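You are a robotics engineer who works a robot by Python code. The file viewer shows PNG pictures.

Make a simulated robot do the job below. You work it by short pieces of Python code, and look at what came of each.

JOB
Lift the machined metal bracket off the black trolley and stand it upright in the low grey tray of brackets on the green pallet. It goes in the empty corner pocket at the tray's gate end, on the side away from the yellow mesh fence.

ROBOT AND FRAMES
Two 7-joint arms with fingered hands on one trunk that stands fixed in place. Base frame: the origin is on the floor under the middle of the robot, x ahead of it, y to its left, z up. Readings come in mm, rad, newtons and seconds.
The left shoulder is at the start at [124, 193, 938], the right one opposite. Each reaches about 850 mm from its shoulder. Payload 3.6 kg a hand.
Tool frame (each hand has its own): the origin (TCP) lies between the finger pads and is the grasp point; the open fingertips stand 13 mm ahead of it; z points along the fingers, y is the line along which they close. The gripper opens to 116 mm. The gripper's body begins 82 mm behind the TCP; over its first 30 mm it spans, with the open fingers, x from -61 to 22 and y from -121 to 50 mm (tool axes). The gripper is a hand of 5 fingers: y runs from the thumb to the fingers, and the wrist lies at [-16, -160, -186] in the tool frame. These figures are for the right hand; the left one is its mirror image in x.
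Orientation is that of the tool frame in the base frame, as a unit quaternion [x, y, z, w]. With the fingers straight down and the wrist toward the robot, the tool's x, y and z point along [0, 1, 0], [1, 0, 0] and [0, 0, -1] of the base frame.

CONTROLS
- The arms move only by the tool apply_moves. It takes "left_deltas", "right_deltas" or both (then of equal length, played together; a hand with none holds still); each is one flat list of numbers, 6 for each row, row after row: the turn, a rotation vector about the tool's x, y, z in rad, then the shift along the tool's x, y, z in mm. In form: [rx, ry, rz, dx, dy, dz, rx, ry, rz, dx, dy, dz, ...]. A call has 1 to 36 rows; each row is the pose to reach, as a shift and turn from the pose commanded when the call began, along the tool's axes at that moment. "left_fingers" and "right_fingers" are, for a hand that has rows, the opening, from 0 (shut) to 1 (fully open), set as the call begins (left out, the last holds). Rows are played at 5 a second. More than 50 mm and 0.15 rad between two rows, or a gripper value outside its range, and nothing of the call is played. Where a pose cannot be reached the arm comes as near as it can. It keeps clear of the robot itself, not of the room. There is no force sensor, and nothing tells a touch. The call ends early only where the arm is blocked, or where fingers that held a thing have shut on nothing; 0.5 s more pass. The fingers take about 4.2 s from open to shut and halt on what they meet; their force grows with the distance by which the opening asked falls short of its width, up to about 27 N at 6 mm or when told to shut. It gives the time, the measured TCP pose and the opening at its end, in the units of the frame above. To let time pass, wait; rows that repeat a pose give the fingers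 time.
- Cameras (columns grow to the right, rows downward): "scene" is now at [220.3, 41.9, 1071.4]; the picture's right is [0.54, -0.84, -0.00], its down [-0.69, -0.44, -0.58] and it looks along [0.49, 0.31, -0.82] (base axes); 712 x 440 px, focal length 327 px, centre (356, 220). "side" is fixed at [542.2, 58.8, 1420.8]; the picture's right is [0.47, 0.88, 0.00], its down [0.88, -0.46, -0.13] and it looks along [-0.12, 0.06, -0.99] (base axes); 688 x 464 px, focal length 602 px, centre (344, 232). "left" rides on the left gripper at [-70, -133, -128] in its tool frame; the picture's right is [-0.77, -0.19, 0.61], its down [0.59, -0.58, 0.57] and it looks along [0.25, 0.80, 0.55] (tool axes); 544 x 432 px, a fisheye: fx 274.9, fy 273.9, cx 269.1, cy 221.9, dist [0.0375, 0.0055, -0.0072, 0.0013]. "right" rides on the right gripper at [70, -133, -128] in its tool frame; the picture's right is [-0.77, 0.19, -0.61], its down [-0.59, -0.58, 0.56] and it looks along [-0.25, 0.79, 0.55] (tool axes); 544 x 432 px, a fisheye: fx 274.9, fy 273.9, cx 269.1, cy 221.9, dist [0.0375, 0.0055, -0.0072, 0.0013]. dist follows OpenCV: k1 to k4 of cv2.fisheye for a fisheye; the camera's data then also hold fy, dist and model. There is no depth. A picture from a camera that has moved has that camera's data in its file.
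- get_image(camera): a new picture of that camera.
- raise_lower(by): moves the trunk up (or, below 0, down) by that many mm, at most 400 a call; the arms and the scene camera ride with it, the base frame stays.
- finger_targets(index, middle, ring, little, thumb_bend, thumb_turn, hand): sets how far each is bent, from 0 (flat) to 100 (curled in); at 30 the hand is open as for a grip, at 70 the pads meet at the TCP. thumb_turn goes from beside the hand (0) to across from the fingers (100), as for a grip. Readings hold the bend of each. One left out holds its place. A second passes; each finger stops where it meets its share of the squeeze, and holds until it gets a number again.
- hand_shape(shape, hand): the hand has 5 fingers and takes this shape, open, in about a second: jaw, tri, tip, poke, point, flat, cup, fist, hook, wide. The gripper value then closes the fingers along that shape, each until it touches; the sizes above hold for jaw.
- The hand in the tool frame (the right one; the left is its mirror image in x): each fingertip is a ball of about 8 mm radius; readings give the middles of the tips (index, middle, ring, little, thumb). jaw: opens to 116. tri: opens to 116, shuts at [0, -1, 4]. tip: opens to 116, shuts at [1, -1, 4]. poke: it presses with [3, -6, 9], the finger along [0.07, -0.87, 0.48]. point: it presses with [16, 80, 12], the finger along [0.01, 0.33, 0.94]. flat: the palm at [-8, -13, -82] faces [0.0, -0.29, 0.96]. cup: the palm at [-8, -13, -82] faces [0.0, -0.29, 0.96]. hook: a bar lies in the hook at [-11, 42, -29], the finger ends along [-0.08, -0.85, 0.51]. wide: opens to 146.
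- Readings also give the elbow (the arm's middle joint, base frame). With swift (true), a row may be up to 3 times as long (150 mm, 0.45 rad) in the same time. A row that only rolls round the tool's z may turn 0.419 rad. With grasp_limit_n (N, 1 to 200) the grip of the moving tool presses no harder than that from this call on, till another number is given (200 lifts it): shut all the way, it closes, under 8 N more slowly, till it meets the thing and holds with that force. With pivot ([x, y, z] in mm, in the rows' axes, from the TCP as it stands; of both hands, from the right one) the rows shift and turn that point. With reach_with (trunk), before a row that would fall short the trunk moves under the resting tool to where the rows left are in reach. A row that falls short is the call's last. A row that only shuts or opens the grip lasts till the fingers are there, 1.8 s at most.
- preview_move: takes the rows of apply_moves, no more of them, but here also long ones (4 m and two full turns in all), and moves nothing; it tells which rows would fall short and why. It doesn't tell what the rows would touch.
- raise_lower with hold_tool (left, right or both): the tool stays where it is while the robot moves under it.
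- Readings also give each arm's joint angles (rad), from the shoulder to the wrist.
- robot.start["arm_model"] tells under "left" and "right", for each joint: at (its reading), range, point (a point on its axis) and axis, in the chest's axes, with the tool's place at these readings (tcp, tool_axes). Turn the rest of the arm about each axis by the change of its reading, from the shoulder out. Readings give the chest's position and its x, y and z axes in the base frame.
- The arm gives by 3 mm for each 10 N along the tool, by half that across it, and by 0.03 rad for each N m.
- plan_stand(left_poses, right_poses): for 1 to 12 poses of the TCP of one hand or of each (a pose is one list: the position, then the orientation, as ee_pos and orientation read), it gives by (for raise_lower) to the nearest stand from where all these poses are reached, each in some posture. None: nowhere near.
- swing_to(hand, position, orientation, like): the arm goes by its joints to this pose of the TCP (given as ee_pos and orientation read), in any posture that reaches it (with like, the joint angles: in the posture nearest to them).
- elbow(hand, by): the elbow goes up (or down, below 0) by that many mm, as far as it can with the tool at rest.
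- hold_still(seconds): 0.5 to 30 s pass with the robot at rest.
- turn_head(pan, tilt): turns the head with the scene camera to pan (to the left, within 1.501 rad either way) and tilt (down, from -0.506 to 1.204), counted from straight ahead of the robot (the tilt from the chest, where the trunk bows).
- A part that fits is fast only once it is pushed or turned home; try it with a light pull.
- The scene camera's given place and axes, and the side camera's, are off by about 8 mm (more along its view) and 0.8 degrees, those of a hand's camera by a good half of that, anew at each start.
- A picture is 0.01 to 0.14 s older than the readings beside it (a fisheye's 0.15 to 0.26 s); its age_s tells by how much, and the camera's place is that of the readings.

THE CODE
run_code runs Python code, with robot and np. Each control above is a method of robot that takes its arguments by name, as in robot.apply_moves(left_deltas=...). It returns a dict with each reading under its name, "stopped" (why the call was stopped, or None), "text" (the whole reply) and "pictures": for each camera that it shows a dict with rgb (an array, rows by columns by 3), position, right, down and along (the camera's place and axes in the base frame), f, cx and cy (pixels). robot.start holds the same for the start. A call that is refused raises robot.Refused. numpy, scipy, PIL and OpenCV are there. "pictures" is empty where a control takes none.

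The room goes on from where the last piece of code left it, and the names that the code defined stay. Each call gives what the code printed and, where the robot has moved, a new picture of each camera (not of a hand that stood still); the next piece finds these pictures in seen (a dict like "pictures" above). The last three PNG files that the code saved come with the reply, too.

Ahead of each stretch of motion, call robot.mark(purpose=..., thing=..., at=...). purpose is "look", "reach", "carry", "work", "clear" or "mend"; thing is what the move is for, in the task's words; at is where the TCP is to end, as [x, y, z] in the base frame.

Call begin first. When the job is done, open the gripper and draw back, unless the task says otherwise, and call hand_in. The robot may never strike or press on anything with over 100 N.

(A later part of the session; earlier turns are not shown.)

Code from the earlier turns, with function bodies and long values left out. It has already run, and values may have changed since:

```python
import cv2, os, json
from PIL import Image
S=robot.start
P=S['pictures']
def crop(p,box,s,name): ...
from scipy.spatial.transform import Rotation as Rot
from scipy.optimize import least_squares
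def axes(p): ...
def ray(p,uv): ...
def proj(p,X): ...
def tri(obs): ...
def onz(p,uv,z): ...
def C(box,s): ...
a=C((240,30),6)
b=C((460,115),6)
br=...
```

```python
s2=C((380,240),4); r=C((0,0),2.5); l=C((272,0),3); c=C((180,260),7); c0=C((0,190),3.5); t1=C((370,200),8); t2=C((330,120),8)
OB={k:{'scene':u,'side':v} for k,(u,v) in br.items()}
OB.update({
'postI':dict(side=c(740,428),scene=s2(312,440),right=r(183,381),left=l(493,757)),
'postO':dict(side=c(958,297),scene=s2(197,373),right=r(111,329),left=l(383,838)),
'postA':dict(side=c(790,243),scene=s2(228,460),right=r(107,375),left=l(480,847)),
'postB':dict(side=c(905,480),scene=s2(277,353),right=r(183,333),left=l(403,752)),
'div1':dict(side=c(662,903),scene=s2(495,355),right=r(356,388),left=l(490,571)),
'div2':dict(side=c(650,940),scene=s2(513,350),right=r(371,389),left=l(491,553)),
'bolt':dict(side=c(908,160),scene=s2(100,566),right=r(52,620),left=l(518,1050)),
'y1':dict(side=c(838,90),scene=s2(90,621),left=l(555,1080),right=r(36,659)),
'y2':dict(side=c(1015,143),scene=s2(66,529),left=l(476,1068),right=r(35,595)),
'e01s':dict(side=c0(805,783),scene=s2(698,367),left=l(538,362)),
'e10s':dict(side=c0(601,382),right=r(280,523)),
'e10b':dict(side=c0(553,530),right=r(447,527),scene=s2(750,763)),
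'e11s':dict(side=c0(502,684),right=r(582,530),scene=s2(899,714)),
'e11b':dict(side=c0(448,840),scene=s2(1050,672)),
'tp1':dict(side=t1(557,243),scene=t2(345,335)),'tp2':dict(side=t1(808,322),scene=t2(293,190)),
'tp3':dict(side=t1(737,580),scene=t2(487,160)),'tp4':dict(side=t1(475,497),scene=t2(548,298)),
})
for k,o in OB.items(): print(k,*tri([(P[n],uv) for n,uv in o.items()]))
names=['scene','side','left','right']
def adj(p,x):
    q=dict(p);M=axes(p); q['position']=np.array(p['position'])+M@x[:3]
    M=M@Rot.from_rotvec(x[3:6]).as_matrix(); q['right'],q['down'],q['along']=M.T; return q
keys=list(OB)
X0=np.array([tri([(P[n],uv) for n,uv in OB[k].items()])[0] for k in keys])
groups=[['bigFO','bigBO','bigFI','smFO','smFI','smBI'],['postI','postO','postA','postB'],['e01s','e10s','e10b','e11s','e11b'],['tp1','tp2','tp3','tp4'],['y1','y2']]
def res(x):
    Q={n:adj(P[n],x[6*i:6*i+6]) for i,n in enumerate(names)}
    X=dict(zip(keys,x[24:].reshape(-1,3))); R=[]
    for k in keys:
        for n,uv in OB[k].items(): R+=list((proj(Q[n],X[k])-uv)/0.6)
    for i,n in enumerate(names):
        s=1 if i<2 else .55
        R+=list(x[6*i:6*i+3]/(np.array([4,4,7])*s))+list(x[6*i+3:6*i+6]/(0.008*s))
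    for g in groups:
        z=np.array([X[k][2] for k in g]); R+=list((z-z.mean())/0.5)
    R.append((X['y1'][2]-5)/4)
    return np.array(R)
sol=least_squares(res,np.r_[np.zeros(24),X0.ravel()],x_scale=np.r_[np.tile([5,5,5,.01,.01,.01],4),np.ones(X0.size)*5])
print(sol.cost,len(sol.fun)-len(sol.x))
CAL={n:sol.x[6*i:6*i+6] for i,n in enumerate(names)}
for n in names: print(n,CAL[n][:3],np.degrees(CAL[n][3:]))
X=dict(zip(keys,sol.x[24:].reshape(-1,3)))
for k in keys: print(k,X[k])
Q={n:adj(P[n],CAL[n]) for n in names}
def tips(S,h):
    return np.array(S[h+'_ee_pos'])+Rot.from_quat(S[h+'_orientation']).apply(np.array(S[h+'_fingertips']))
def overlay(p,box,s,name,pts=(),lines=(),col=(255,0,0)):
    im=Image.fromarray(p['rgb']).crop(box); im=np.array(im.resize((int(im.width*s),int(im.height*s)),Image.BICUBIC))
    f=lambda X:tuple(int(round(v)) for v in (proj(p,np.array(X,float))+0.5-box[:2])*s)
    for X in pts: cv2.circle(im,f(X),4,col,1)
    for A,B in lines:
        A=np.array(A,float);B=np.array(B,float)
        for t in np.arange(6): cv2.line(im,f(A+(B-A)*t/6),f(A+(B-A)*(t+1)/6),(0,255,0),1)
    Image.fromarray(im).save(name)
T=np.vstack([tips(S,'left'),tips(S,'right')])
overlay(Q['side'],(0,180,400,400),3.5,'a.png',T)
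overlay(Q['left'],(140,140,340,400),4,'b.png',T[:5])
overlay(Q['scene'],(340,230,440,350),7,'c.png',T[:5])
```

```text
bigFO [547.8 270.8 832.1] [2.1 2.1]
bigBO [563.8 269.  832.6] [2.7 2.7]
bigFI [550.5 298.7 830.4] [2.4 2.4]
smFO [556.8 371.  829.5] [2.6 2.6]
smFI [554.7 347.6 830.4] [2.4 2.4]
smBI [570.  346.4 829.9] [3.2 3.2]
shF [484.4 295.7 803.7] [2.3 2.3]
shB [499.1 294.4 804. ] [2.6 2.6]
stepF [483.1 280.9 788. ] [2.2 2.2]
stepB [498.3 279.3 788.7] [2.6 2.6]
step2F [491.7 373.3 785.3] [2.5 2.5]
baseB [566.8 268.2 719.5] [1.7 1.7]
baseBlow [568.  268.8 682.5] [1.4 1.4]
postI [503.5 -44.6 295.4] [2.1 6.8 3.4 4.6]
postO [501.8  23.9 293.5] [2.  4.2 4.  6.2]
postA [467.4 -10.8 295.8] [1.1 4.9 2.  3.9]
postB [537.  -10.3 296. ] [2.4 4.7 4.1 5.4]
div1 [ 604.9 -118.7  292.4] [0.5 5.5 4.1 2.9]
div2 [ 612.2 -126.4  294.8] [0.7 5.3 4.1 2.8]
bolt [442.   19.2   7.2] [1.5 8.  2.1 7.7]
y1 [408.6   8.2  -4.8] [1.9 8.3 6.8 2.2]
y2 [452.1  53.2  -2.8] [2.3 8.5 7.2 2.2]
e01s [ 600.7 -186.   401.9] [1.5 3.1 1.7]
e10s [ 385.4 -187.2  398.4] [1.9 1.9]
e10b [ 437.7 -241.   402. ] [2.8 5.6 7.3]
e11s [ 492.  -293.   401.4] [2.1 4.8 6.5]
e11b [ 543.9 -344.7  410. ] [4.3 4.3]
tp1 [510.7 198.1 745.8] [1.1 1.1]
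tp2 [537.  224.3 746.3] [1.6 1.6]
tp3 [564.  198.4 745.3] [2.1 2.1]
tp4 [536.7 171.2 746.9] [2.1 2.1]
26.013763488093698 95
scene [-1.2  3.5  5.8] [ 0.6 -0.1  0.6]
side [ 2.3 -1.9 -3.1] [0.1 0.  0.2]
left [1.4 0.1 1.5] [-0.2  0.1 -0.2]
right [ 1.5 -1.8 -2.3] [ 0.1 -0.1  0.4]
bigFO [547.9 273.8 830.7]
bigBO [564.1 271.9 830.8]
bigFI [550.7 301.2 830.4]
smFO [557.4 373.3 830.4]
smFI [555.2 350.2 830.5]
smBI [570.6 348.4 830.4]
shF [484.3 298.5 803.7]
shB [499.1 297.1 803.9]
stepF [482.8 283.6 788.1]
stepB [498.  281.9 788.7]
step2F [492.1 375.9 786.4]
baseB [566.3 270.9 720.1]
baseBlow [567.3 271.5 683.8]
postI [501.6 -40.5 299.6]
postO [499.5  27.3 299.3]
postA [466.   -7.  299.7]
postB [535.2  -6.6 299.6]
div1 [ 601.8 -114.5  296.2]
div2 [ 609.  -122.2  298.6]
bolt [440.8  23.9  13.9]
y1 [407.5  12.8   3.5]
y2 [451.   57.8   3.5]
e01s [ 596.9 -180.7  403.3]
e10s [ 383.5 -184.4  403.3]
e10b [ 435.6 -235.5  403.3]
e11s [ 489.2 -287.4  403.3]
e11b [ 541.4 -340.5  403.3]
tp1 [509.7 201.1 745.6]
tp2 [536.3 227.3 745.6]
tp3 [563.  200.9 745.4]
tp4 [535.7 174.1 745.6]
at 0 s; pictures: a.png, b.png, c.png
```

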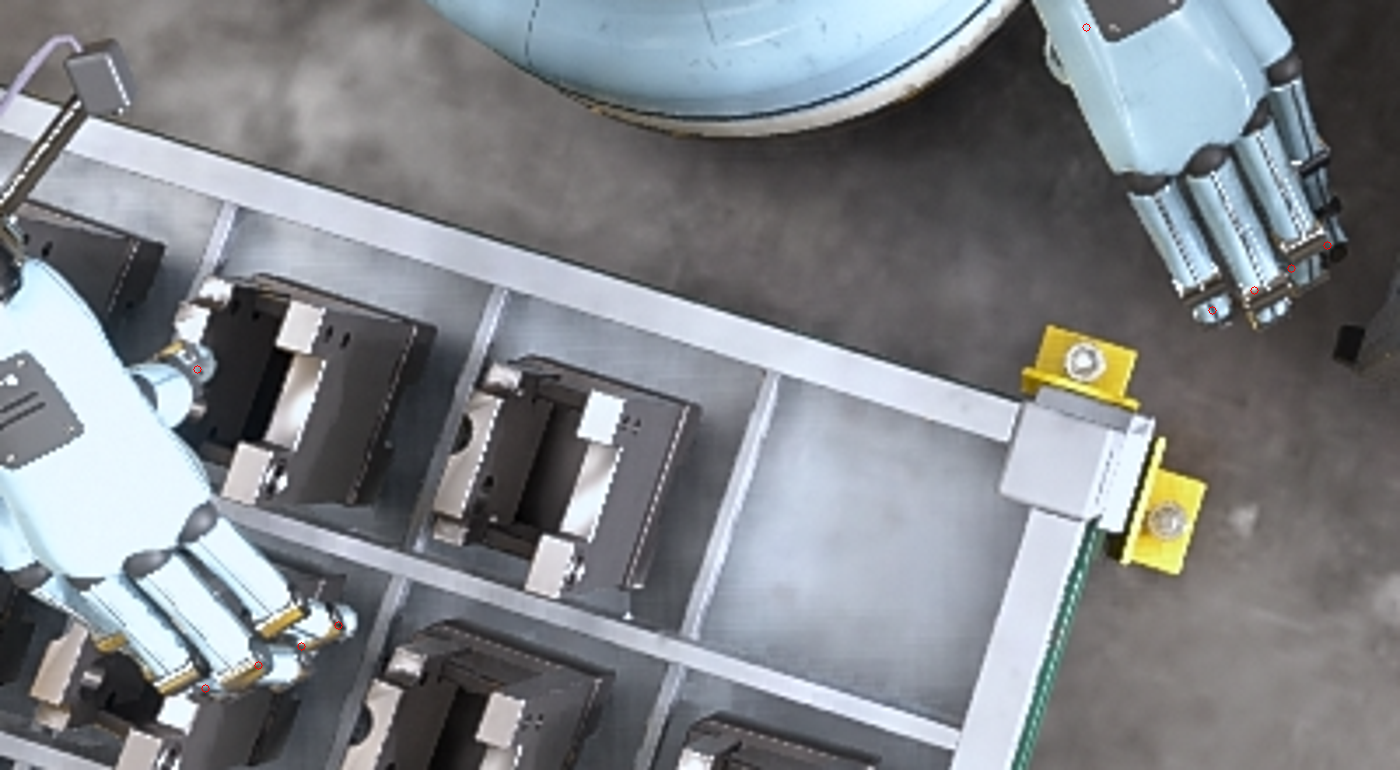

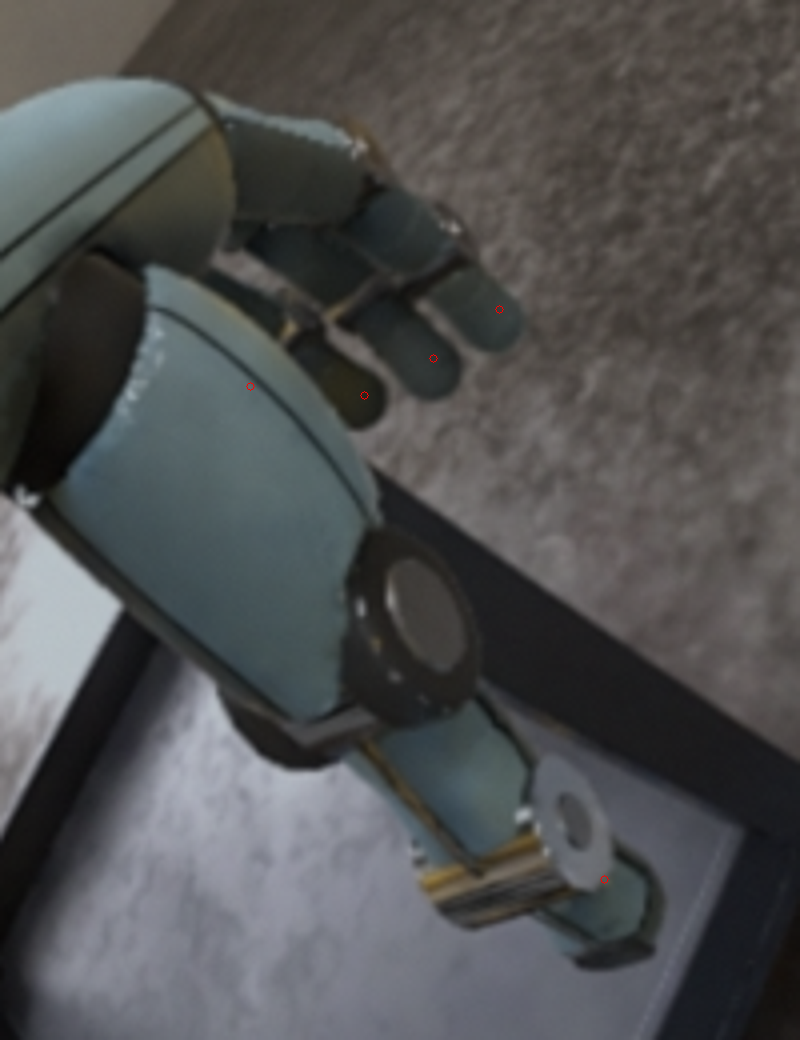

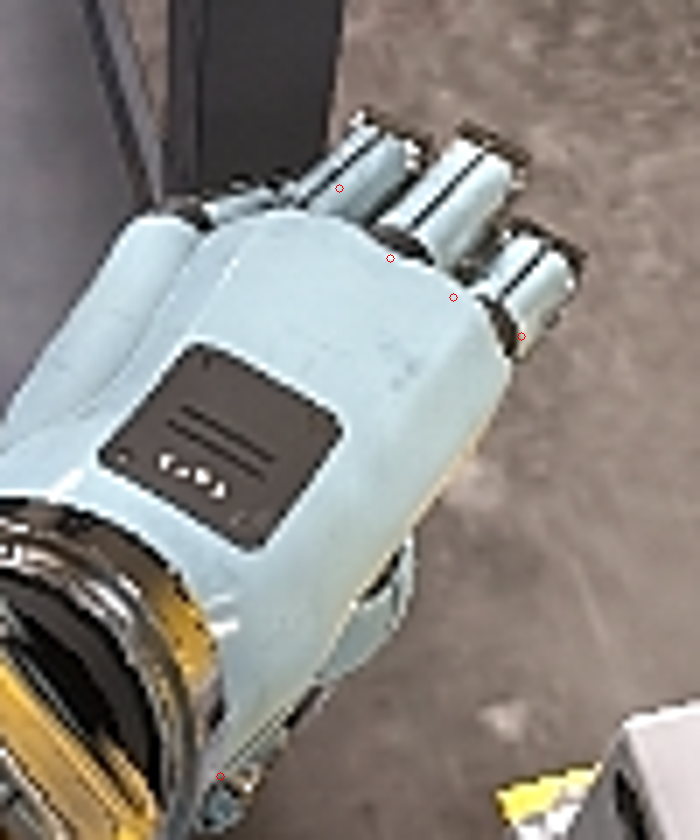

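```python
sd=Q['side']
zr=298
e1=[onz(sd,c0(*p),zr) for p in [(135,135),(1008,408)]]  # robot-side rail inner edge
e1=[onz(sd,c(0,100),zr),onz(sd,c(755,326),zr),onz(sd,c0(235,170),zr)]
e2=[onz(sd,c(802,460),zr),onz(sd,c(622,1040),zr),onz(sd,c0(882,955),zr)]
e3=[onz(sd,c(0,688),zr),onz(sd,c(662,903),zr)]
for e in (e1,e2,e3): print(np.array(e))
ang=lambda d:np.degrees(np.arctan2(d[1],d[0]))
print(ang(e1[1]-e1[2]),ang(e2[2]-e2[0]),ang(e3[1]-e3[0]))
th=np.radians(45); A_=np.array([np.cos(th),np.sin(th),0]); B_=np.array([-np.sin(th),np.cos(th),0])
ab=lambda X:np.array([X@A_,X@B_,X[2]])
for e in (e1,e2,e3): print(np.array([ab(x) for x in e]))
for z in (255,265,275,285):
    print(z,'lowdiv side',ab(onz(sd,c(122,705),z)),ab(onz(sd,c(285,190),z)),'scene',ab(onz(Q['scene'],s2(500,696),z)),'left',ab(onz(Q['left'],l(770,700),z)),'right',ab(onz(Q['right'],r(180,603),z)))
for z in (245,250,255,260):
    print(z,'div bottom',ab(onz(Q['left'],l(600,604),z)),ab(onz(Q['scene'],s2(530,497),z)),'end rail bottom',ab(onz(Q['right'],r(270,419),z)))
for k in ['postI','e01s','e10s','e10b','e11s','e11b']: print(k,ab(X[k]))
# bracket frame
d=X['smFO']-X['bigFO']; yb=np.arctan2(d[1],d[0])-np.pi/2; print('yaw',np.degrees(yb), ang(X['step2F']-X['stepF'])-90)
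U=np.array([np.cos(yb),np.sin(yb),0]);V=np.array([-np.sin(yb),np.cos(yb),0])
O=X['bigFO']*[1,1,0]
uv=lambda Y:np.array([(Y-O)@U,(Y-O)@V,Y[2]])
for k in br: print(k,uv(X[k]))
def onplane(p,px,n,P0):
    o,d=ray(p,px); return o+d*((P0-o)@n)/(d@n)
sc=Q['scene']
print('notch',uv(onplane(sc,a(362,260),U,O)),uv(onplane(sc,a(520,332),U,O)))
for n,px in dict(bore=(325,565),boreTop=(305,515),boreBot=(345,617),boreL=(284,545),boreR=(368,590),grooveL=(195,412),grooveR=(262,452),grooveBotL=(232,590),grooveBotR=(295,625),faceBot=(437,752),faceBotL=(175,603)).items(): print(n,uv(onplane(sc,a(*px),U,X['shF'])))
print('ledge',uv(tri([(sc,a(415,780)),(sd,b(152,338))])[0]))
for px in [(182,782),(280,845),(678,735)]: print(uv(onz(sc,a(*px),683)))
for px in [(120,372),(308,798),(772,603)]: print(uv(onz(sd,b(*px),718)),uv(onz(sd,b(*px),708)))
print(uv(onz(sd,b(85,415),683)))
```

```text
[[ 332.5 -175.6  298. ]
 [ 480.6  -24.9  298. ]
 [ 172.  -334.1  298. ]]
[[ 517.6  -30.   298. ]
 [ 627.8 -139.6  298. ]
 [ 697.9 -209.4  298. ]]
[[ 471.4 -243.   298. ]
 [ 601.9 -114.7  298. ]]
45.057526459539375 -44.85286076974297 44.51278832897963
[[ 111.  -359.3  298. ]
 [ 322.2 -357.4  298. ]
 [-114.6 -357.8  298. ]]
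[[ 344.8 -387.2  298. ]
 [ 345.2 -542.7  298. ]
 [ 345.5 -641.6  298. ]]
[[ 161.5 -505.1  298. ]
 [ 344.5 -506.7  298. ]]
255 lowdiv side [ 184.6 -506.   255. ] [ 182.5 -360.5  255. ] scene [ 187.6 -443.4  255. ] left [ 185.6 -445.6  255. ] right [ 197.1 -382.7  255. ]
265 lowdiv side [ 186.7 -504.6  265. ] [ 184.6 -360.3  265. ] scene [ 187.6 -439.4  265. ] left [ 186.6 -439.2  265. ] right [ 191.1 -381.3  265. ]
275 lowdiv side [ 188.8 -503.2  275. ] [ 186.7 -360.2  275. ] scene [ 187.6 -435.5  275. ] left [ 187.6 -432.8  275. ] right [ 185.  -379.9  275. ]
285 lowdiv side [ 190.8 -501.8  285. ] [ 188.8 -360.   285. ] scene [ 187.6 -431.6  285. ] left [ 188.6 -426.4  285. ] right [ 179.  -378.5  285. ]
245 div bottom [ 285.3 -519.2  245. ] [ 275.6 -512.7  245. ] end rail bottom [ 357.4 -457.6  245. ]
250 div bottom [ 284.6 -515.2  250. ] [ 275.1 -510.3  250. ] end rail bottom [ 352.3 -455.9  250. ]
255 div bottom [ 284.  -511.2  255. ] [ 274.5 -507.9  255. ] end rail bottom [ 347.1 -454.1  255. ]
260 div bottom [ 283.3 -507.2  260. ] [ 274.  -505.6  260. ] end rail bottom [ 342.  -452.4  260. ]
postI [ 326.1 -383.3  299.6]
e01s [ 294.2 -549.8  403.3]
e10s [ 140.8 -401.5  403.3]
e10b [ 141.5 -474.6  403.3]
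e11s [ 142.7 -549.2  403.3]
e11b [ 142.  -623.6  403.3]
yaw -5.428495202516294 -5.761258567030609
bigFO [  0.    0.  830.7]
bigBO [ 16.3  -0.3 830.8]
bigFI [  0.1  27.5 830.4]
smFO [  0.  100.  830.4]
smFI [  0.   76.8 830.5]
smBI [ 15.5  76.5 830.4]
shF [-65.7  18.6 803.7]
shB [-50.9  18.6 803.9]
stepF [-65.8   3.7 788.1]
stepB [-50.5   3.4 788.7]
step2F [-65.3  96.4 786.4]
baseB [ 18.5  -1.1 720.1]
baseBlow [ 19.5  -0.4 683.8]
notch [ -0.   77.4 806.5] [ -0.   27.6 806.1]
bore [-65.7  32.7 779.3]
boreTop [-65.7  36.1 791.2]
boreBot [-65.7  29.2 766.2]
boreL [-65.7  45.8 778.7]
boreR [-65.7  19.4 778.6]
grooveL [-65.7  67.  804.8]
grooveR [-65.7  46.5 803.1]
grooveBotL [-65.7  69.6 754.6]
grooveBotR [-65.7  48.2 754.5]
faceBot [-65.7   5.  737.7]
faceBotL [-65.7  94.8 738.5]
ledge [-75.2   3.7 736.6]
[-77.2  97.9 683. ]
[-78.1  59.1 683. ]
[ 20.2  -0.3 683. ]
[-73.8   0.7 718. ] [-75.    3.8 708. ]
[ 18.5  -0.4 718. ] [ 18.5   2.6 708. ]
[ 18.4 100.8 718. ] [ 18.5 105.2 708. ]
[-72.6   0.7 683. ]
at 0 s; pictures: none, as the robot has not moved
```

```python
R0=Rot.from_matrix(np.array([[0,1,0],[1,0,0],[0,0,-1]],float).T)
def ori(yaw,pitch=0): return Rot.from_euler('z',yaw,degrees=True)*Rot.from_euler('y',pitch,degrees=True)*R0
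G=O+U*(-25)+V*38+[0,0,784]; yg=-5.5
Pl=A_*(262+4)+B_*(-436-12)+[0,0,358]
print(G,Pl)
pose=lambda p,R:[float(v) for v in list(p)+list(R.as_quat())]
for h in ('left','right'):
    for n,ps in dict(grasp=[pose(G,ori(yg)),pose(G+[0,0,100],ori(yg))],place=[pose(Pl,ori(45)),pose(Pl+[0,0,180],ori(45))],
        both=[pose(G,ori(yg)),pose(G+[0,0,100],ori(yg)),pose(Pl,ori(45)),pose(Pl+[0,0,180],ori(45))]).items():
        try: print(h,n,robot.plan_stand(**{h+'_poses':ps})['text'])
        except robot.Refused as e: print(h,n,'ref',e)
def rows(St,h,poses):
    p0=np.array(St[h+'_ee_pos']);Rr=Rot.from_quat(St[h+'_orientation']);o=[]
    for p,R in poses: o+=list((Rr.inv()*R).as_rotvec())+list(Rr.inv().apply(np.array(p)-p0))
    return [float(v) for v in o]
print(robot.preview_move(left_deltas=rows(S,'left',[(Pl+[0,0,250],ori(45)),(Pl+[0,0,100],ori(45)),(Pl,ori(45))]))['text'])
print(robot.preview_move(left_deltas=rows(S,'left',[([419,104,870],ori(0)),(G+[0,0,90],ori(yg)),(G,ori(yg))]))['text'])
```

```text
[526.7 314.  784. ] [ 504.9 -128.7  358. ]
left grasp by: 0.0
left place by: None
left both by: None
right grasp by: None
right place by: -100.0
right both by: None
left hand would fall short: row 3 (row 3: the arm would meet the robot's body; short by 51.0 mm and 0.0 rad; the last pose is in reach with the trunk moved by -100.0 mm; with reach_with the robot looks for a place from which the rows are in reach)
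left fingertips at the last pose, as now bent (base frame): [[558.0, -87.0, 353.0], [545.0, -74.0, 353.0], [532.0, -61.0, 358.0], [521.0, -50.0, 378.0], [458.0, -175.0, 354.0]]
left hand would fall short: row 1, 2, 3 (row 1: joint 4 at its end (1 is at the shoulder); short by 307.0 mm and 0.0 rad; another posture of the arm reaches the last pose; with reach_with the robot looks for a place from which the rows are in reach)
left fingertips at the last pose, as now bent (base frame): [[591.0, 300.0, 779.0], [593.0, 319.0, 779.0], [595.0, 336.0, 784.0], [596.0, 352.0, 804.0], [460.0, 321.0, 780.0]]
at 0 s; pictures: scene, side
```

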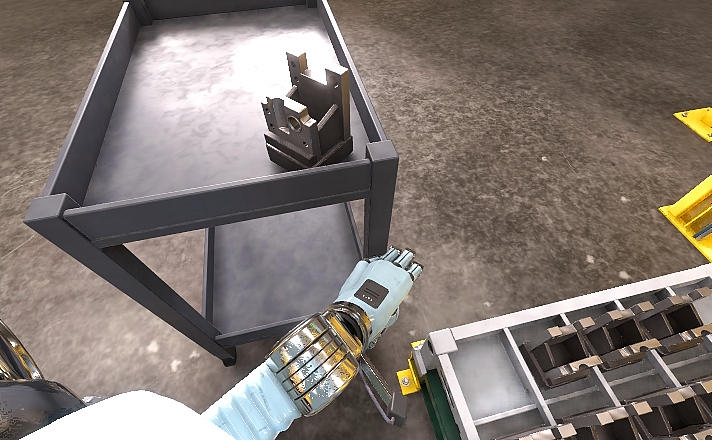

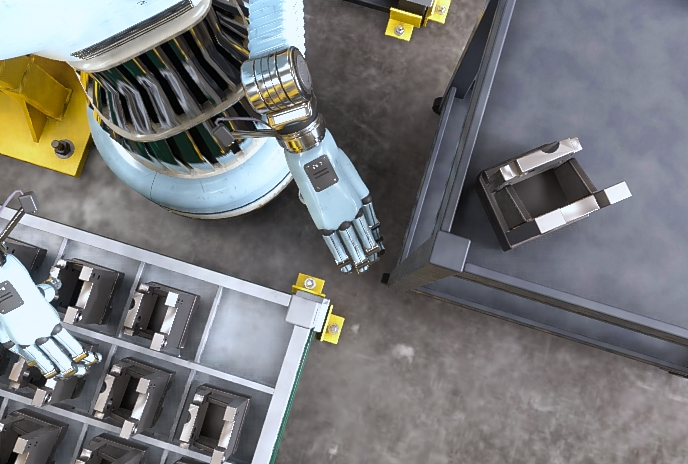

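```python
for yaw in (45,35,25,0,-45):
    print(yaw,[ (dz,robot.plan_stand(left_poses=[pose(Pl+[0,0,dz],ori(yaw))])['by']) for dz in (-5,0,50,100,150,200,250)])
for dz in (0,50,100): print('right',dz,robot.plan_stand(right_poses=[pose(G+[0,0,dz],ori(yg))])['by'])
AM=S['arm_model']
def fk(h,q,cp,cR):
    m=AM[h]; R=np.eye(3); t=np.zeros(3); pts=[]
    for i in range(7):
        p=np.array(m['point'][i]); ax=np.array(m['axis'][i]); ax=ax/np.linalg.norm(ax)
        pts.append(R@p+t)
        Ri=Rot.from_rotvec(ax*(q[i]-m['at'][i])).as_matrix()
        t=t+R@(p-Ri@p); R=R@Ri
    tcp=R@np.array(m['tcp'])+t; Rt=R@np.array(m['tool_axes']).T
    return cp+cR@tcp,Rot.from_matrix(cR@Rt),cp+np.array(pts)@cR.T
cp0=np.array(S['chest position']);cR0=np.array(S['chest axes']).T
for h in ('left','right'):
    p,R,pts=fk(h,S[h+'_joint angles'],cp0,cR0);print(p,R.as_quat());print(pts)
def ik(h,p,R,q0,cp,cR,w=1.0):
    lo,hi=np.array(AM[h]['range']).T; q0=np.clip(q0,lo+1e-3,hi-1e-3)
    def f(q):
        a_,b_,_=fk(h,q,cp,cR); return np.r_[a_-p,300*(b_*R.inv()).as_rotvec(),w*(q-q0)]
    s=least_squares(f,q0,bounds=(lo,hi)); return s.x,np.linalg.norm(s.fun[:6])
np.set_printoptions(precision=2)
for yaw in (45,35,-45):
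    q,e=ik('left',Pl,ori(yaw),np.array(S['left_joint angles']),cp0+[60,0,-100],Rot.from_euler('y',30,degrees=True).as_matrix()); print(yaw,q,e)
```

```text
45 [(-5, None), (0, None), (50, None), (100, None), (150, -100.0), (200, None), (250, 0.0)]
35 [(-5, None), (0, None), (50, None), (100, None), (150, None), (200, -100.0), (250, -100.0)]
25 [(-5, None), (0, None), (50, None), (100, -100.0), (150, None), (200, None), (250, -100.0)]
0 [(-5, -100.0), (0, -100.0), (50, -100.0), (100, 0.0), (150, 0.0), (200, 0.0), (250, 0.0)]
-45 [(-5, -100.0), (0, -100.0), (50, 0.0), (100, 0.0), (150, 0.0), (200, 0.0), (250, 0.0)]
right 0 None
right 50 None
right 100 None
[419.3 105.5 547.5] [ 0.7  0.7  0.  -0. ]
[[126.1 124.5 938.7]
 [124.1 192.5 939.7]
 [ 81.9 209.1 857.8]
 [  6.3 236.6 652.7]
 [ 93.7 196.  660.3]
 [259.1 121.4 733.9]
 [300.  121.5 697.1]]
[ 355.3 -318.2  480.8] [ 0.7  0.7 -0.  -0. ]
[[ 126.1 -124.6  938.8]
 [ 118.1 -192.   944.3]
 [  52.7 -236.   893.9]
 [ -79.9 -345.8  756.2]
 [   5.3 -352.5  711.1]
 [ 195.3 -334.4  667.3]
 [ 236.2 -334.4  630.4]]
45 [ 0.78 -0.4  -0.79  1.1  -0.94 -1.8   1.77] 0.028602995762956808
35 [ 0.61 -0.4  -0.75  1.25 -1.11 -1.61  1.55] 0.020555477774519035
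-45 [ 0.51  0.16 -0.68  1.86  0.02 -0.92  0.07] 0.006491019129962778
at 0 s; pictures: scene, side
```

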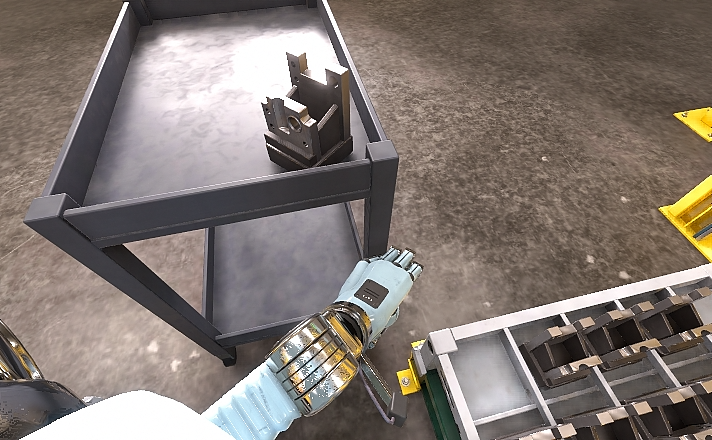

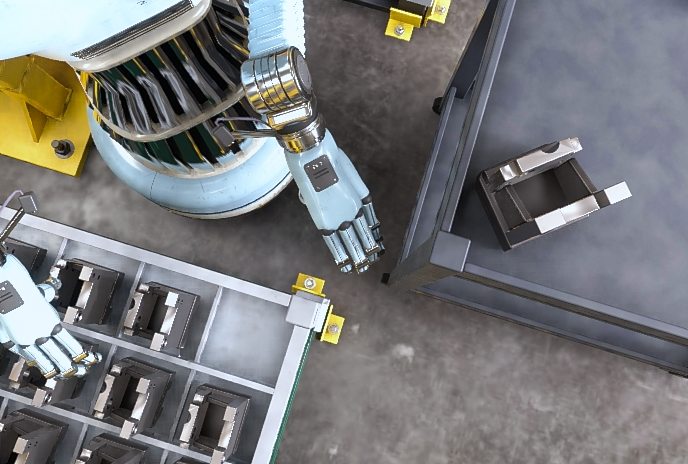

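```python
robot.mark(purpose='reach',thing='machined metal bracket',at=[float(v) for v in G])
S1=robot.raise_lower(by=260)
print(S1['text'])
```

```text
time: 3.7
left_ee_pos: [419.4, 106.3, 806.4]
left_orientation: [0.708, 0.706, 0.0, 0.0]
left_gripper_width: 116.1
left_shape: jaw
left_bend: [30.0, 30.0, 30.0, 30.0, 30.0, 98.0]
left_fingertips: [[-9.4, 65.8, 4.7], [10.0, 66.5, 4.7], [28.0, 65.9, 0.7], [44.0, 65.7, -20.1], [-0.1, -66.2, 3.0]]
left_joint angles: [-0.164, 0.01, -0.314, 2.251, -0.246, -1.199, 0.225]
left_elbow: [-6.3, 183.6, 893.8]
right_ee_pos: [355.1, -317.9, 739.7]
right_orientation: [0.707, 0.707, 0.001, 0.001]
right_gripper_width: 115.9
right_shape: jaw
right_bend: [30.0, 30.0, 30.0, 30.0, 30.0, 98.0]
right_fingertips: [[8.5, 65.9, 5.0], [-9.9, 66.3, 5.3], [-27.6, 65.6, -0.6], [-43.5, 66.2, -20.1], [0.1, -66.6, 4.8]]
right_joint angles: [-0.459, 0.59, 0.003, 2.091, 0.37, -0.665, 0.239]
right_elbow: [-88.2, -362.6, 974.5]
trunk travel left (down, up): [-397.0, 365.0]
chest position: [23.9, -0.0, 1203.9]
chest axes: [[0.9967, 0.0, -0.0812], [0.0, 1.0, 0.0001], [0.0812, -0.0001, 0.9967]]
head pan, tilt: [0.567, 0.956]
at 4 s; pictures: scene, right, left, side
```

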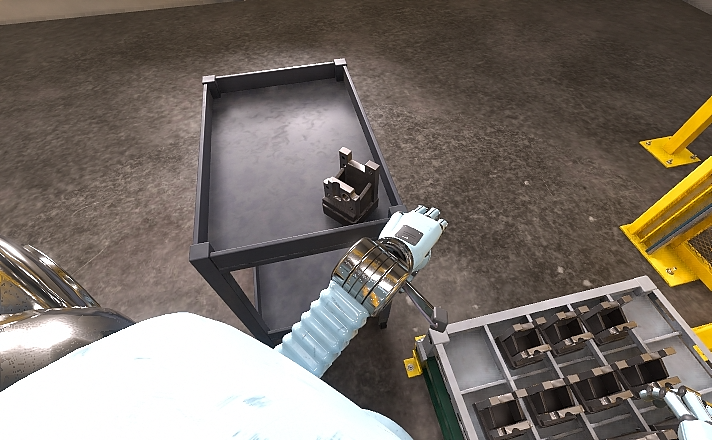

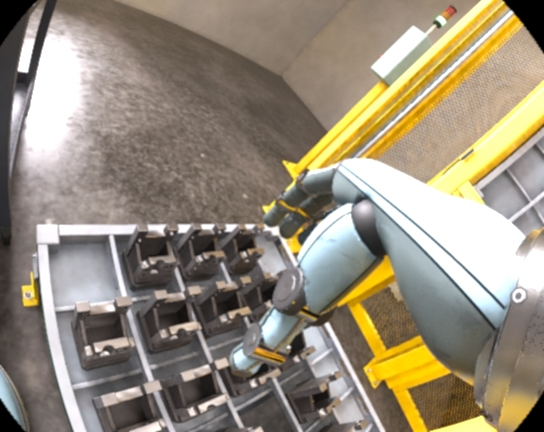

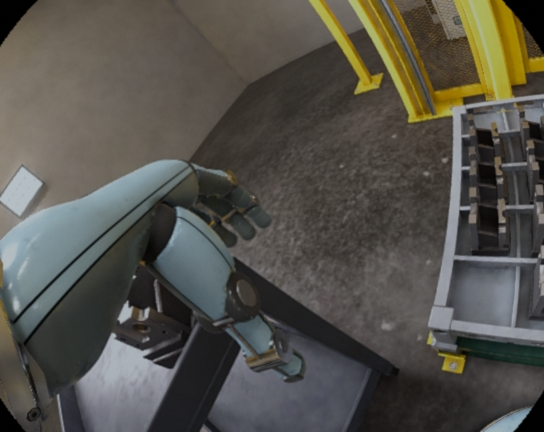

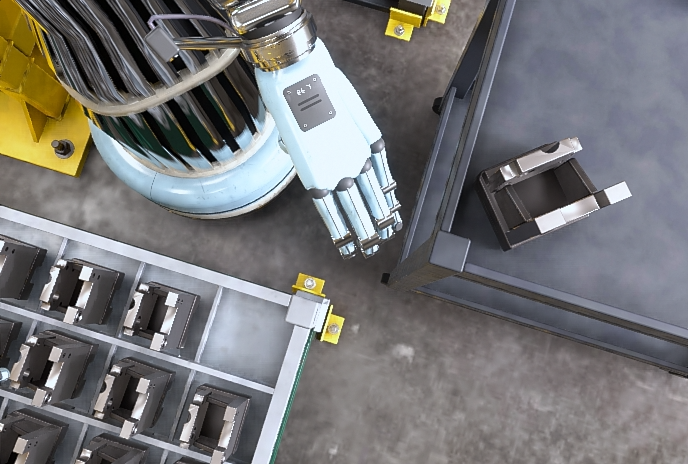

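```python
def boxlines(u0,u1,v0,v1,z0,z1):
    c_=[(u0,v0),(u1,v0),(u1,v1),(u0,v1)];L=[]
    for i in range(4):
        p,q=c_[i],c_[(i+1)%4]
        L+=[((*p,z0),(*q,z0)),((*p,z1),(*q,z1)),((*p,z0),(*p,z1))]
    return L
# bracket model: origin at tall plate inner face / v=0 / bottom
BL=np.array(boxlines(0,16,0,27.5,123,147.5)+boxlines(0,16,77,100,123,147.5)+boxlines(-65.7,-50.7,18.6,81.4,105,121)+boxlines(-65.7,-50.7,3.6,96.4,55,105)+boxlines(-76,19,0,100,0,36))
def bl(O_,R_): return R_.apply(BL.reshape(-1,3)).reshape(-1,2,3)+O_
Ob=O+[0,0,683];Rb=Rot.from_euler('z',yb)
P1=dict(seen);Q1={n:adj(P1[n],CAL[n]) for n in names}
overlay(Q1['scene'],(300,135,460,275),7,'a.png',tips(S1,'left'),bl(Ob,Rb))
overlay(Q1['left'],(90,230,230,390),6,'b.png',[],bl(Ob,Rb))
overlay(Q1['side'],(270,130,430,280),6,'c.png',tips(S1,'left'))
from scipy.interpolate import CubicSpline
from scipy.spatial.transform import Slerp
def bez(Pts,n,ease=True):
    Pts=np.array(Pts,float); t=np.linspace(0,1,400); from math import comb
    m=len(Pts)-1; Cv=sum(comb(m,i)*((1-t)**(m-i)*t**i)[:,None]*Pts[i] for i in range(m+1))
    s=np.r_[0,np.cumsum(np.linalg.norm(np.diff(Cv,axis=0),axis=1))]; s/=s[-1]
    k=np.arange(1,n+1)/n
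    if ease: k=0.4*k+0.6*(3*k**2-2*k**3)
    return np.stack([np.interp(k,s,Cv[:,j]) for j in range(3)],1),k
def path(St,h,ctrl,R1,n,ease=True,rdone=1.0):
    pts,k=bez([St[h+'_ee_pos']]+list(ctrl),n,ease)
    sl=Slerp([0,1],Rot.concatenate([Rot.from_quat(St[h+'_orientation']),R1]))
    return [(p,sl(min(1,kk/rdone))) for p,kk in zip(pts,k)]
pre=G+[0,0,66]
pa=path(S1,'left',[[440,140,890],G+[0,0,125],pre],ori(yg),11)
for p,R in pa: print(p)
print(robot.preview_move(left_deltas=rows(S1,'left',pa+[(G,ori(yg)),(G+[0,0,95],ori(yg)),([480,-30,880],ori(15))]))['text'])
```

```text
[422.93 112.31 818.36]
[429.48 124.09 833.83]
[439.09 142.03 849.57]
[451.17 165.08 863.38]
[464.84 191.6  874.1 ]
[479.24 219.8  881.17]
[493.51 247.95 884.16]
[506.75 274.22 882.61]
[517.85 296.34 875.77]
[524.94 310.53 863.11]
[526.65 313.96 850.  ]
every row is in reach
left fingertips at the last pose, as now bent (base frame): [[546.0, -22.0, 875.0], [541.0, -4.0, 875.0], [537.0, 13.0, 880.0], [532.0, 29.0, 900.0], [416.0, -48.0, 876.0]]
at 4 s; pictures: scene, side, a.png, b.png, c.png
```

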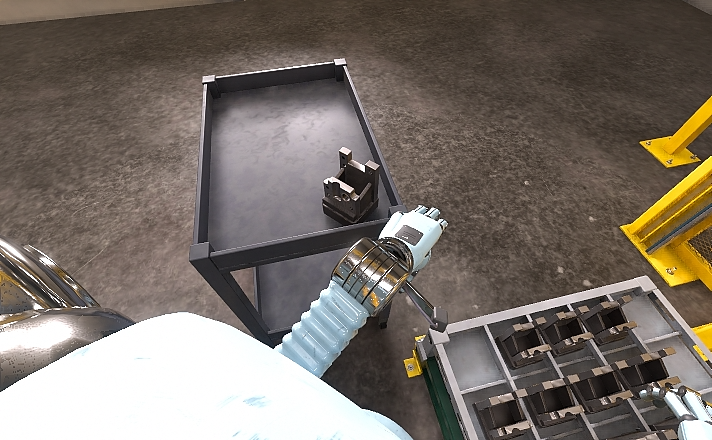

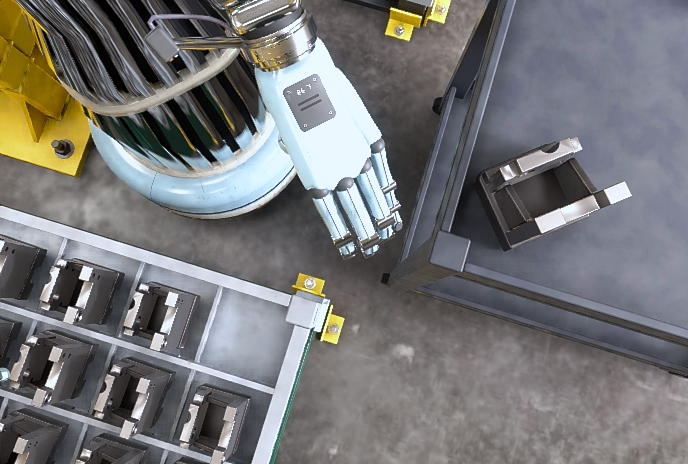

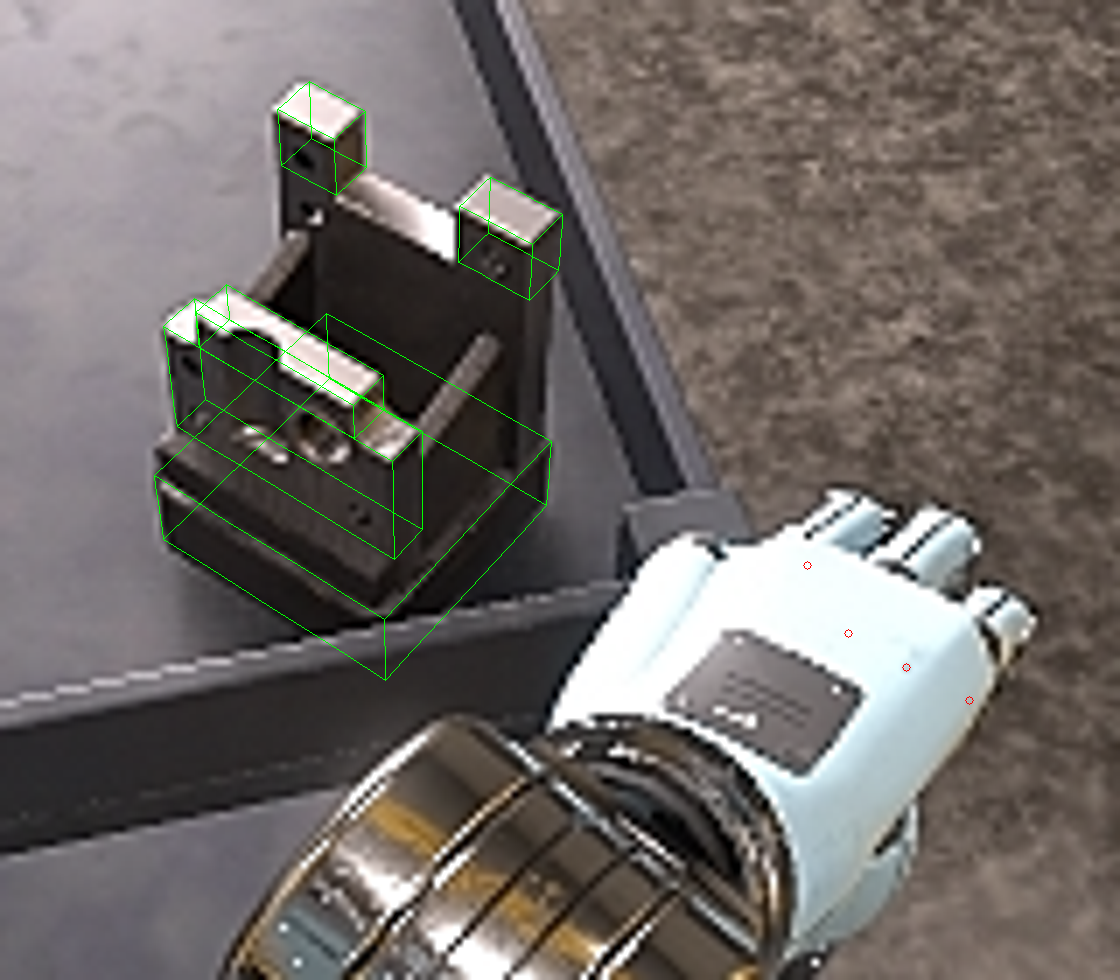

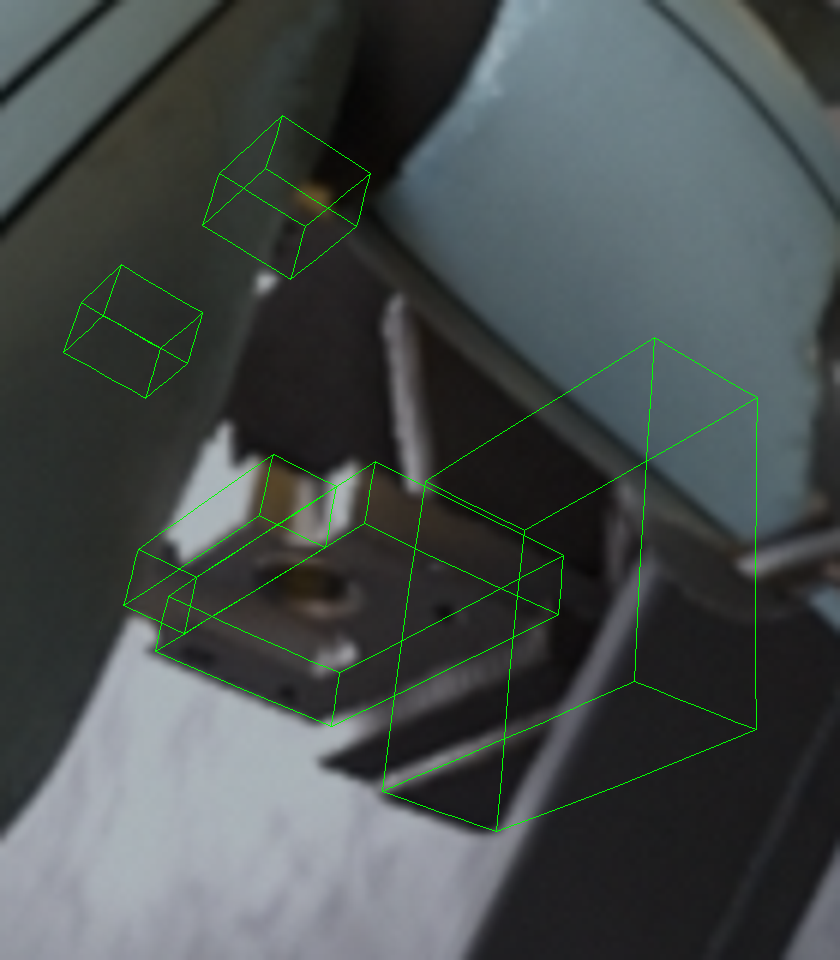

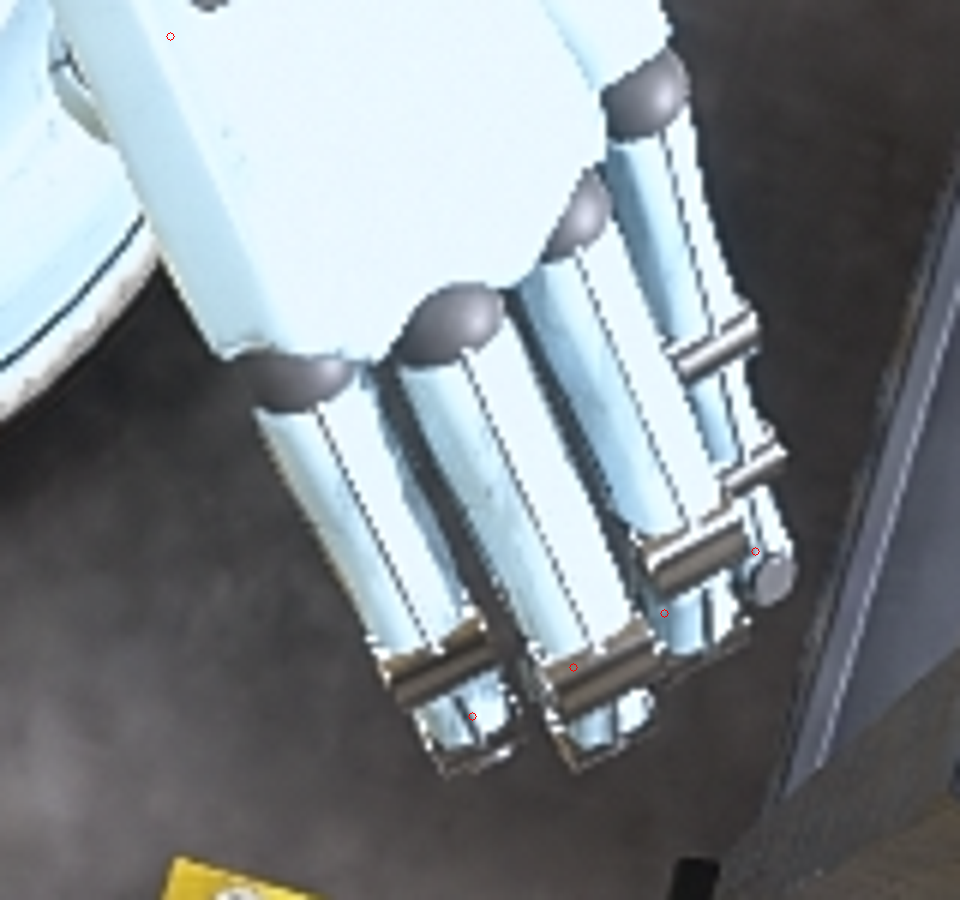

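```python
def intool(p,St,h='left'):
    Rr=Rot.from_quat(St[h+'_orientation']).inv(); q=dict(p)
    q['position']=Rr.apply(np.array(p['position'])-St[h+'_ee_pos'])
    for k in ('right','down','along'): q[k]=Rr.apply(p[k])
    return q
h1=C((270,130),6);h2=C((340,230),7);h3=C((140,140),4)
sT=intool(Q1['side'],S1);cT=intool(Q['scene'],S);lT=intool(Q['left'],S)
for n,(u_,v_) in dict(iM=((297,375),(492,325)),iP=((440,665),(555,247)),mM=((452,322),(398,250)),mP=((605,668),(492,148)),rM=((570,210),(285,212)),rP=((693,548),(390,137)),lM=((645,95),(183,222))).items():
    print(n,*tri([(sT,h1(*u_)),(cT,h2(*v_))]))
ex=np.array([1.,0,0])
for n,px,x_ in [('iMCP',(215,135),-12),('iPIP',(365,180),-12),('iDIP',(440,258),-10),('itip',(495,322),-9.4),('iprox under',(270,228),-6),('iprox under2',(325,222),-6),('thMCP',(385,650),0),('thIP',(510,850),0),('thtip',(605,905),0),('thbase',(120,400),0),('th inner',(370,480),0),('th inner2',(290,335),0)]:
    print(n,onplane(lT,h3(*px),ex,ex*x_))
```

```text
iM [-13.27  17.12 -89.78] [0.65 0.65]
iP [-12.52  61.41 -51.73] [0.78 0.78]
mM [ 10.74  21.15 -91.85] [0.7 0.7]
mP [ 10.21  74.36 -56.6 ] [1.16 1.16]
rM [ 34.1   14.91 -95.13] [1. 1.]
rP [ 31.45  64.11 -57.32] [1.28 1.28]
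lM [ 52.61   3.71 -90.79] [0.56 0.56]
iMCP [-12.    23.55 -80.29]
iPIP [-12.    59.61 -42.51]
iDIP [-10.    61.84 -17.03]
itip [-9.4  56.85  0.82]
iprox under [ -6.    24.12 -62.35]
iprox under2 [ -6.    43.2  -48.41]
thMCP [  0.   -44.34 -37.48]
thIP [  0.   -67.44 -18.46]
thtip [  0.   -70.56   1.49]
thbase [  0.   -30.68 -81.09]
th inner [  0.   -11.42 -36.07]
th inner2 [  0.    10.36 -52.06]
at 4 s; pictures: none, as the robot has not moved
```

```python
G=O+U*(-25)+V*38+[0,0,790]
robot.mark(purpose='reach',thing='machined metal bracket',at=[float(v) for v in G])
pa=path(S1,'left',[[440,140,885],G+[-5,-10,140],G+[0,0,85],G],ori(yg),15,rdone=0.65)
for p,R in pa: print(p,uv(p))
pv=robot.preview_move(left_deltas=rows(S1,'left',pa))['text'];print(pv)
assert 'every row' in pv
S2=robot.apply_moves(left_deltas=rows(S1,'left',pa),left_fingers=1.0)
print(S2['text'])
Q2={n:adj(p,CAL[n]) for n,p in S2['pictures'].items()}
overlay(Q2['left'],(150,130,430,400),4,'a.png',tips(S2,'left'),bl(Ob,Rb))
overlay(Q2['side'],(440,80,688,290),5,'b.png',tips(S2,'left'),bl(Ob,Rb))
```

```text
[422.35 111.3  816.11] [-109.66 -173.62  816.11]
[427.27 120.07 828.41] [-105.6  -164.42  828.41]
[434.21 132.89 841.74] [ -99.9  -151.    841.74]
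[442.99 149.49 854.9 ] [ -92.72 -133.65  854.9 ]
[453.32 169.29 866.98] [ -84.32 -112.95  866.98]
[464.84 191.65 877.22] [-74.97 -89.6  877.22]
[477.2  215.85 884.78] [-64.95 -64.35 884.78]
[490.01 241.08 888.56] [-54.59 -38.02 888.56]
[502.67 266.16 886.79] [-44.35 -11.85 886.79]
[513.94 288.56 876.83] [-35.25  11.52 876.83]
[521.55 303.74 858.25] [-29.11  27.35 858.25]
[525.05 310.74 836.77] [-26.29  34.65 836.77]
[526.28 313.21 817.21] [-25.3   37.22 817.21]
[526.61 313.86 801.32] [-25.04  37.9  801.32]
[526.65 313.96 790.  ] [-25.  38. 790.]
every row is in reach
left fingertips at the last pose, as now bent (base frame): [[591.0, 298.0, 785.0], [592.0, 317.0, 785.0], [594.0, 335.0, 790.0], [596.0, 351.0, 810.0], [459.0, 319.0, 786.0]]
time: 7.2
left_ee_pos: [526.3, 312.5, 792.1]
left_orientation: [0.742, 0.671, 0.004, -0.001]
left_gripper_width: 116.1
left_shape: jaw
left_bend: [30.0, 30.0, 30.0, 28.0, 30.0, 98.0]
left_fingertips: [[-9.4, 65.8, 4.7], [10.0, 66.5, 4.7], [28.0, 65.9, 0.7], [43.9, 68.8, -21.5], [-0.1, -66.2, 3.0]]
left_joint angles: [0.096, 0.515, 0.086, 1.787, 0.555, -0.97, -0.045]
left_elbow: [82.1, 344.5, 935.5]
right_ee_pos: [355.1, -318.2, 740.1]
right_orientation: [0.707, 0.707, 0.001, 0.001]
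right_gripper_width: 115.9
right_shape: jaw
right_bend: [30.0, 30.0, 30.0, 30.0, 30.0, 98.0]
right_fingertips: [[8.5, 65.9, 5.0], [-9.9, 66.3, 5.3], [-27.6, 65.6, -0.6], [-43.5, 66.2, -20.1], [0.1, -66.6, 4.8]]
right_joint angles: [-0.459, 0.59, 0.003, 2.089, 0.37, -0.661, 0.237]
right_elbow: [-93.2, -357.2, 973.3]
left joints allow a turn about the tool's z of: [1.396, -2.269]
trunk travel left (down, up): [-397.0, 365.0]
chest position: [25.2, -0.3, 1205.2]
chest axes: [[0.9967, -0.0003, -0.0806], [0.0004, 1.0, 0.0002], [0.0806, -0.0003, 0.9967]]
head pan, tilt: [0.567, 0.956]
Traceback (most recent call last):
  File "code11", line 11, in <module>
    overlay(Q2['left'],(150,130,430,400),4,'a.png',tips(S2,'left'),bl(Ob,Rb))
            ~~^^^^^^^^
KeyError: 'left'
at 7 s; pictures: scene, left, side
```

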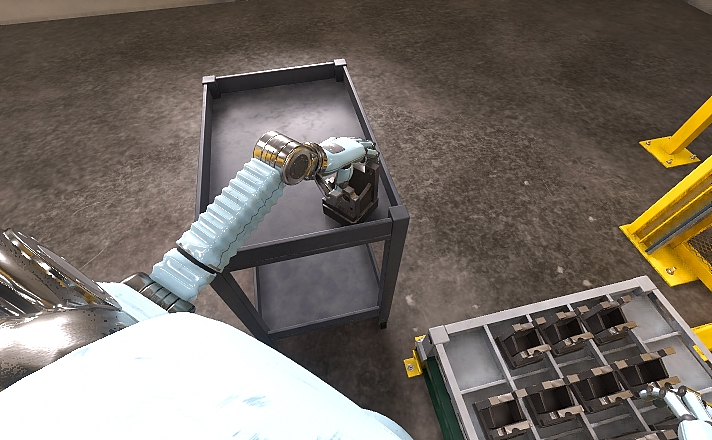

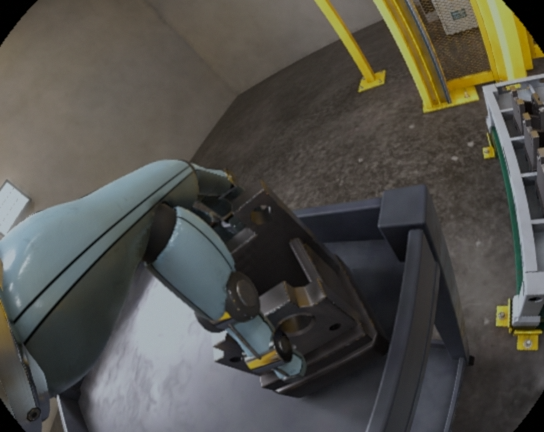

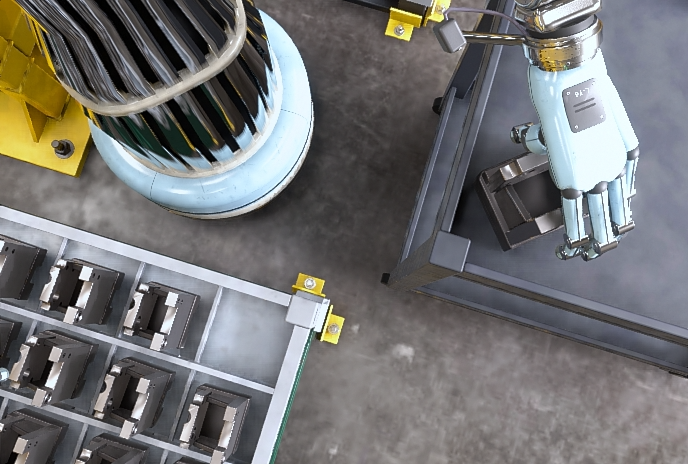

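```python
P2=dict(seen);Q2={n:adj(p,CAL[n]) for n,p in P2.items()}
overlay(Q2['left'],(150,130,430,410),4,'a.png',tips(S2,'left'),bl(Ob,Rb))
overlay(Q2['side'],(440,80,688,290),5,'b.png',tips(S2,'left'),bl(Ob,Rb))
overlay(Q2['scene'],(290,120,420,240),8,'c.png',tips(S2,'left'),bl(Ob,Rb))
print([uv(t) for t in tips(S2,'left')])
m=lambda p:np.array(p)*[1,-1,1]
for yaw in (45,35):
    print(yaw,[ (dz,robot.plan_stand(right_poses=[pose(m(Pl+[0,0,dz]),ori(-yaw))])['by']) for dz in (0,10,50,100,150,200)])
```

```text
[array([ 40.55,  26.78, 787.59]), array([ 41.36,  46.17, 787.73]), array([ 40.85,  64.15, 791.86]), array([ 43.75,  79.87, 814.19]), array([-91.4 ,  36.81, 788.84])]
45 [(0, None), (10, None), (50, None), (100, None), (150, None), (200, -300.0)]
35 [(0, None), (10, None), (50, None), (100, None), (150, None), (200, None)]
at 7 s; pictures: scene, side, a.png, b.png, c.png
```

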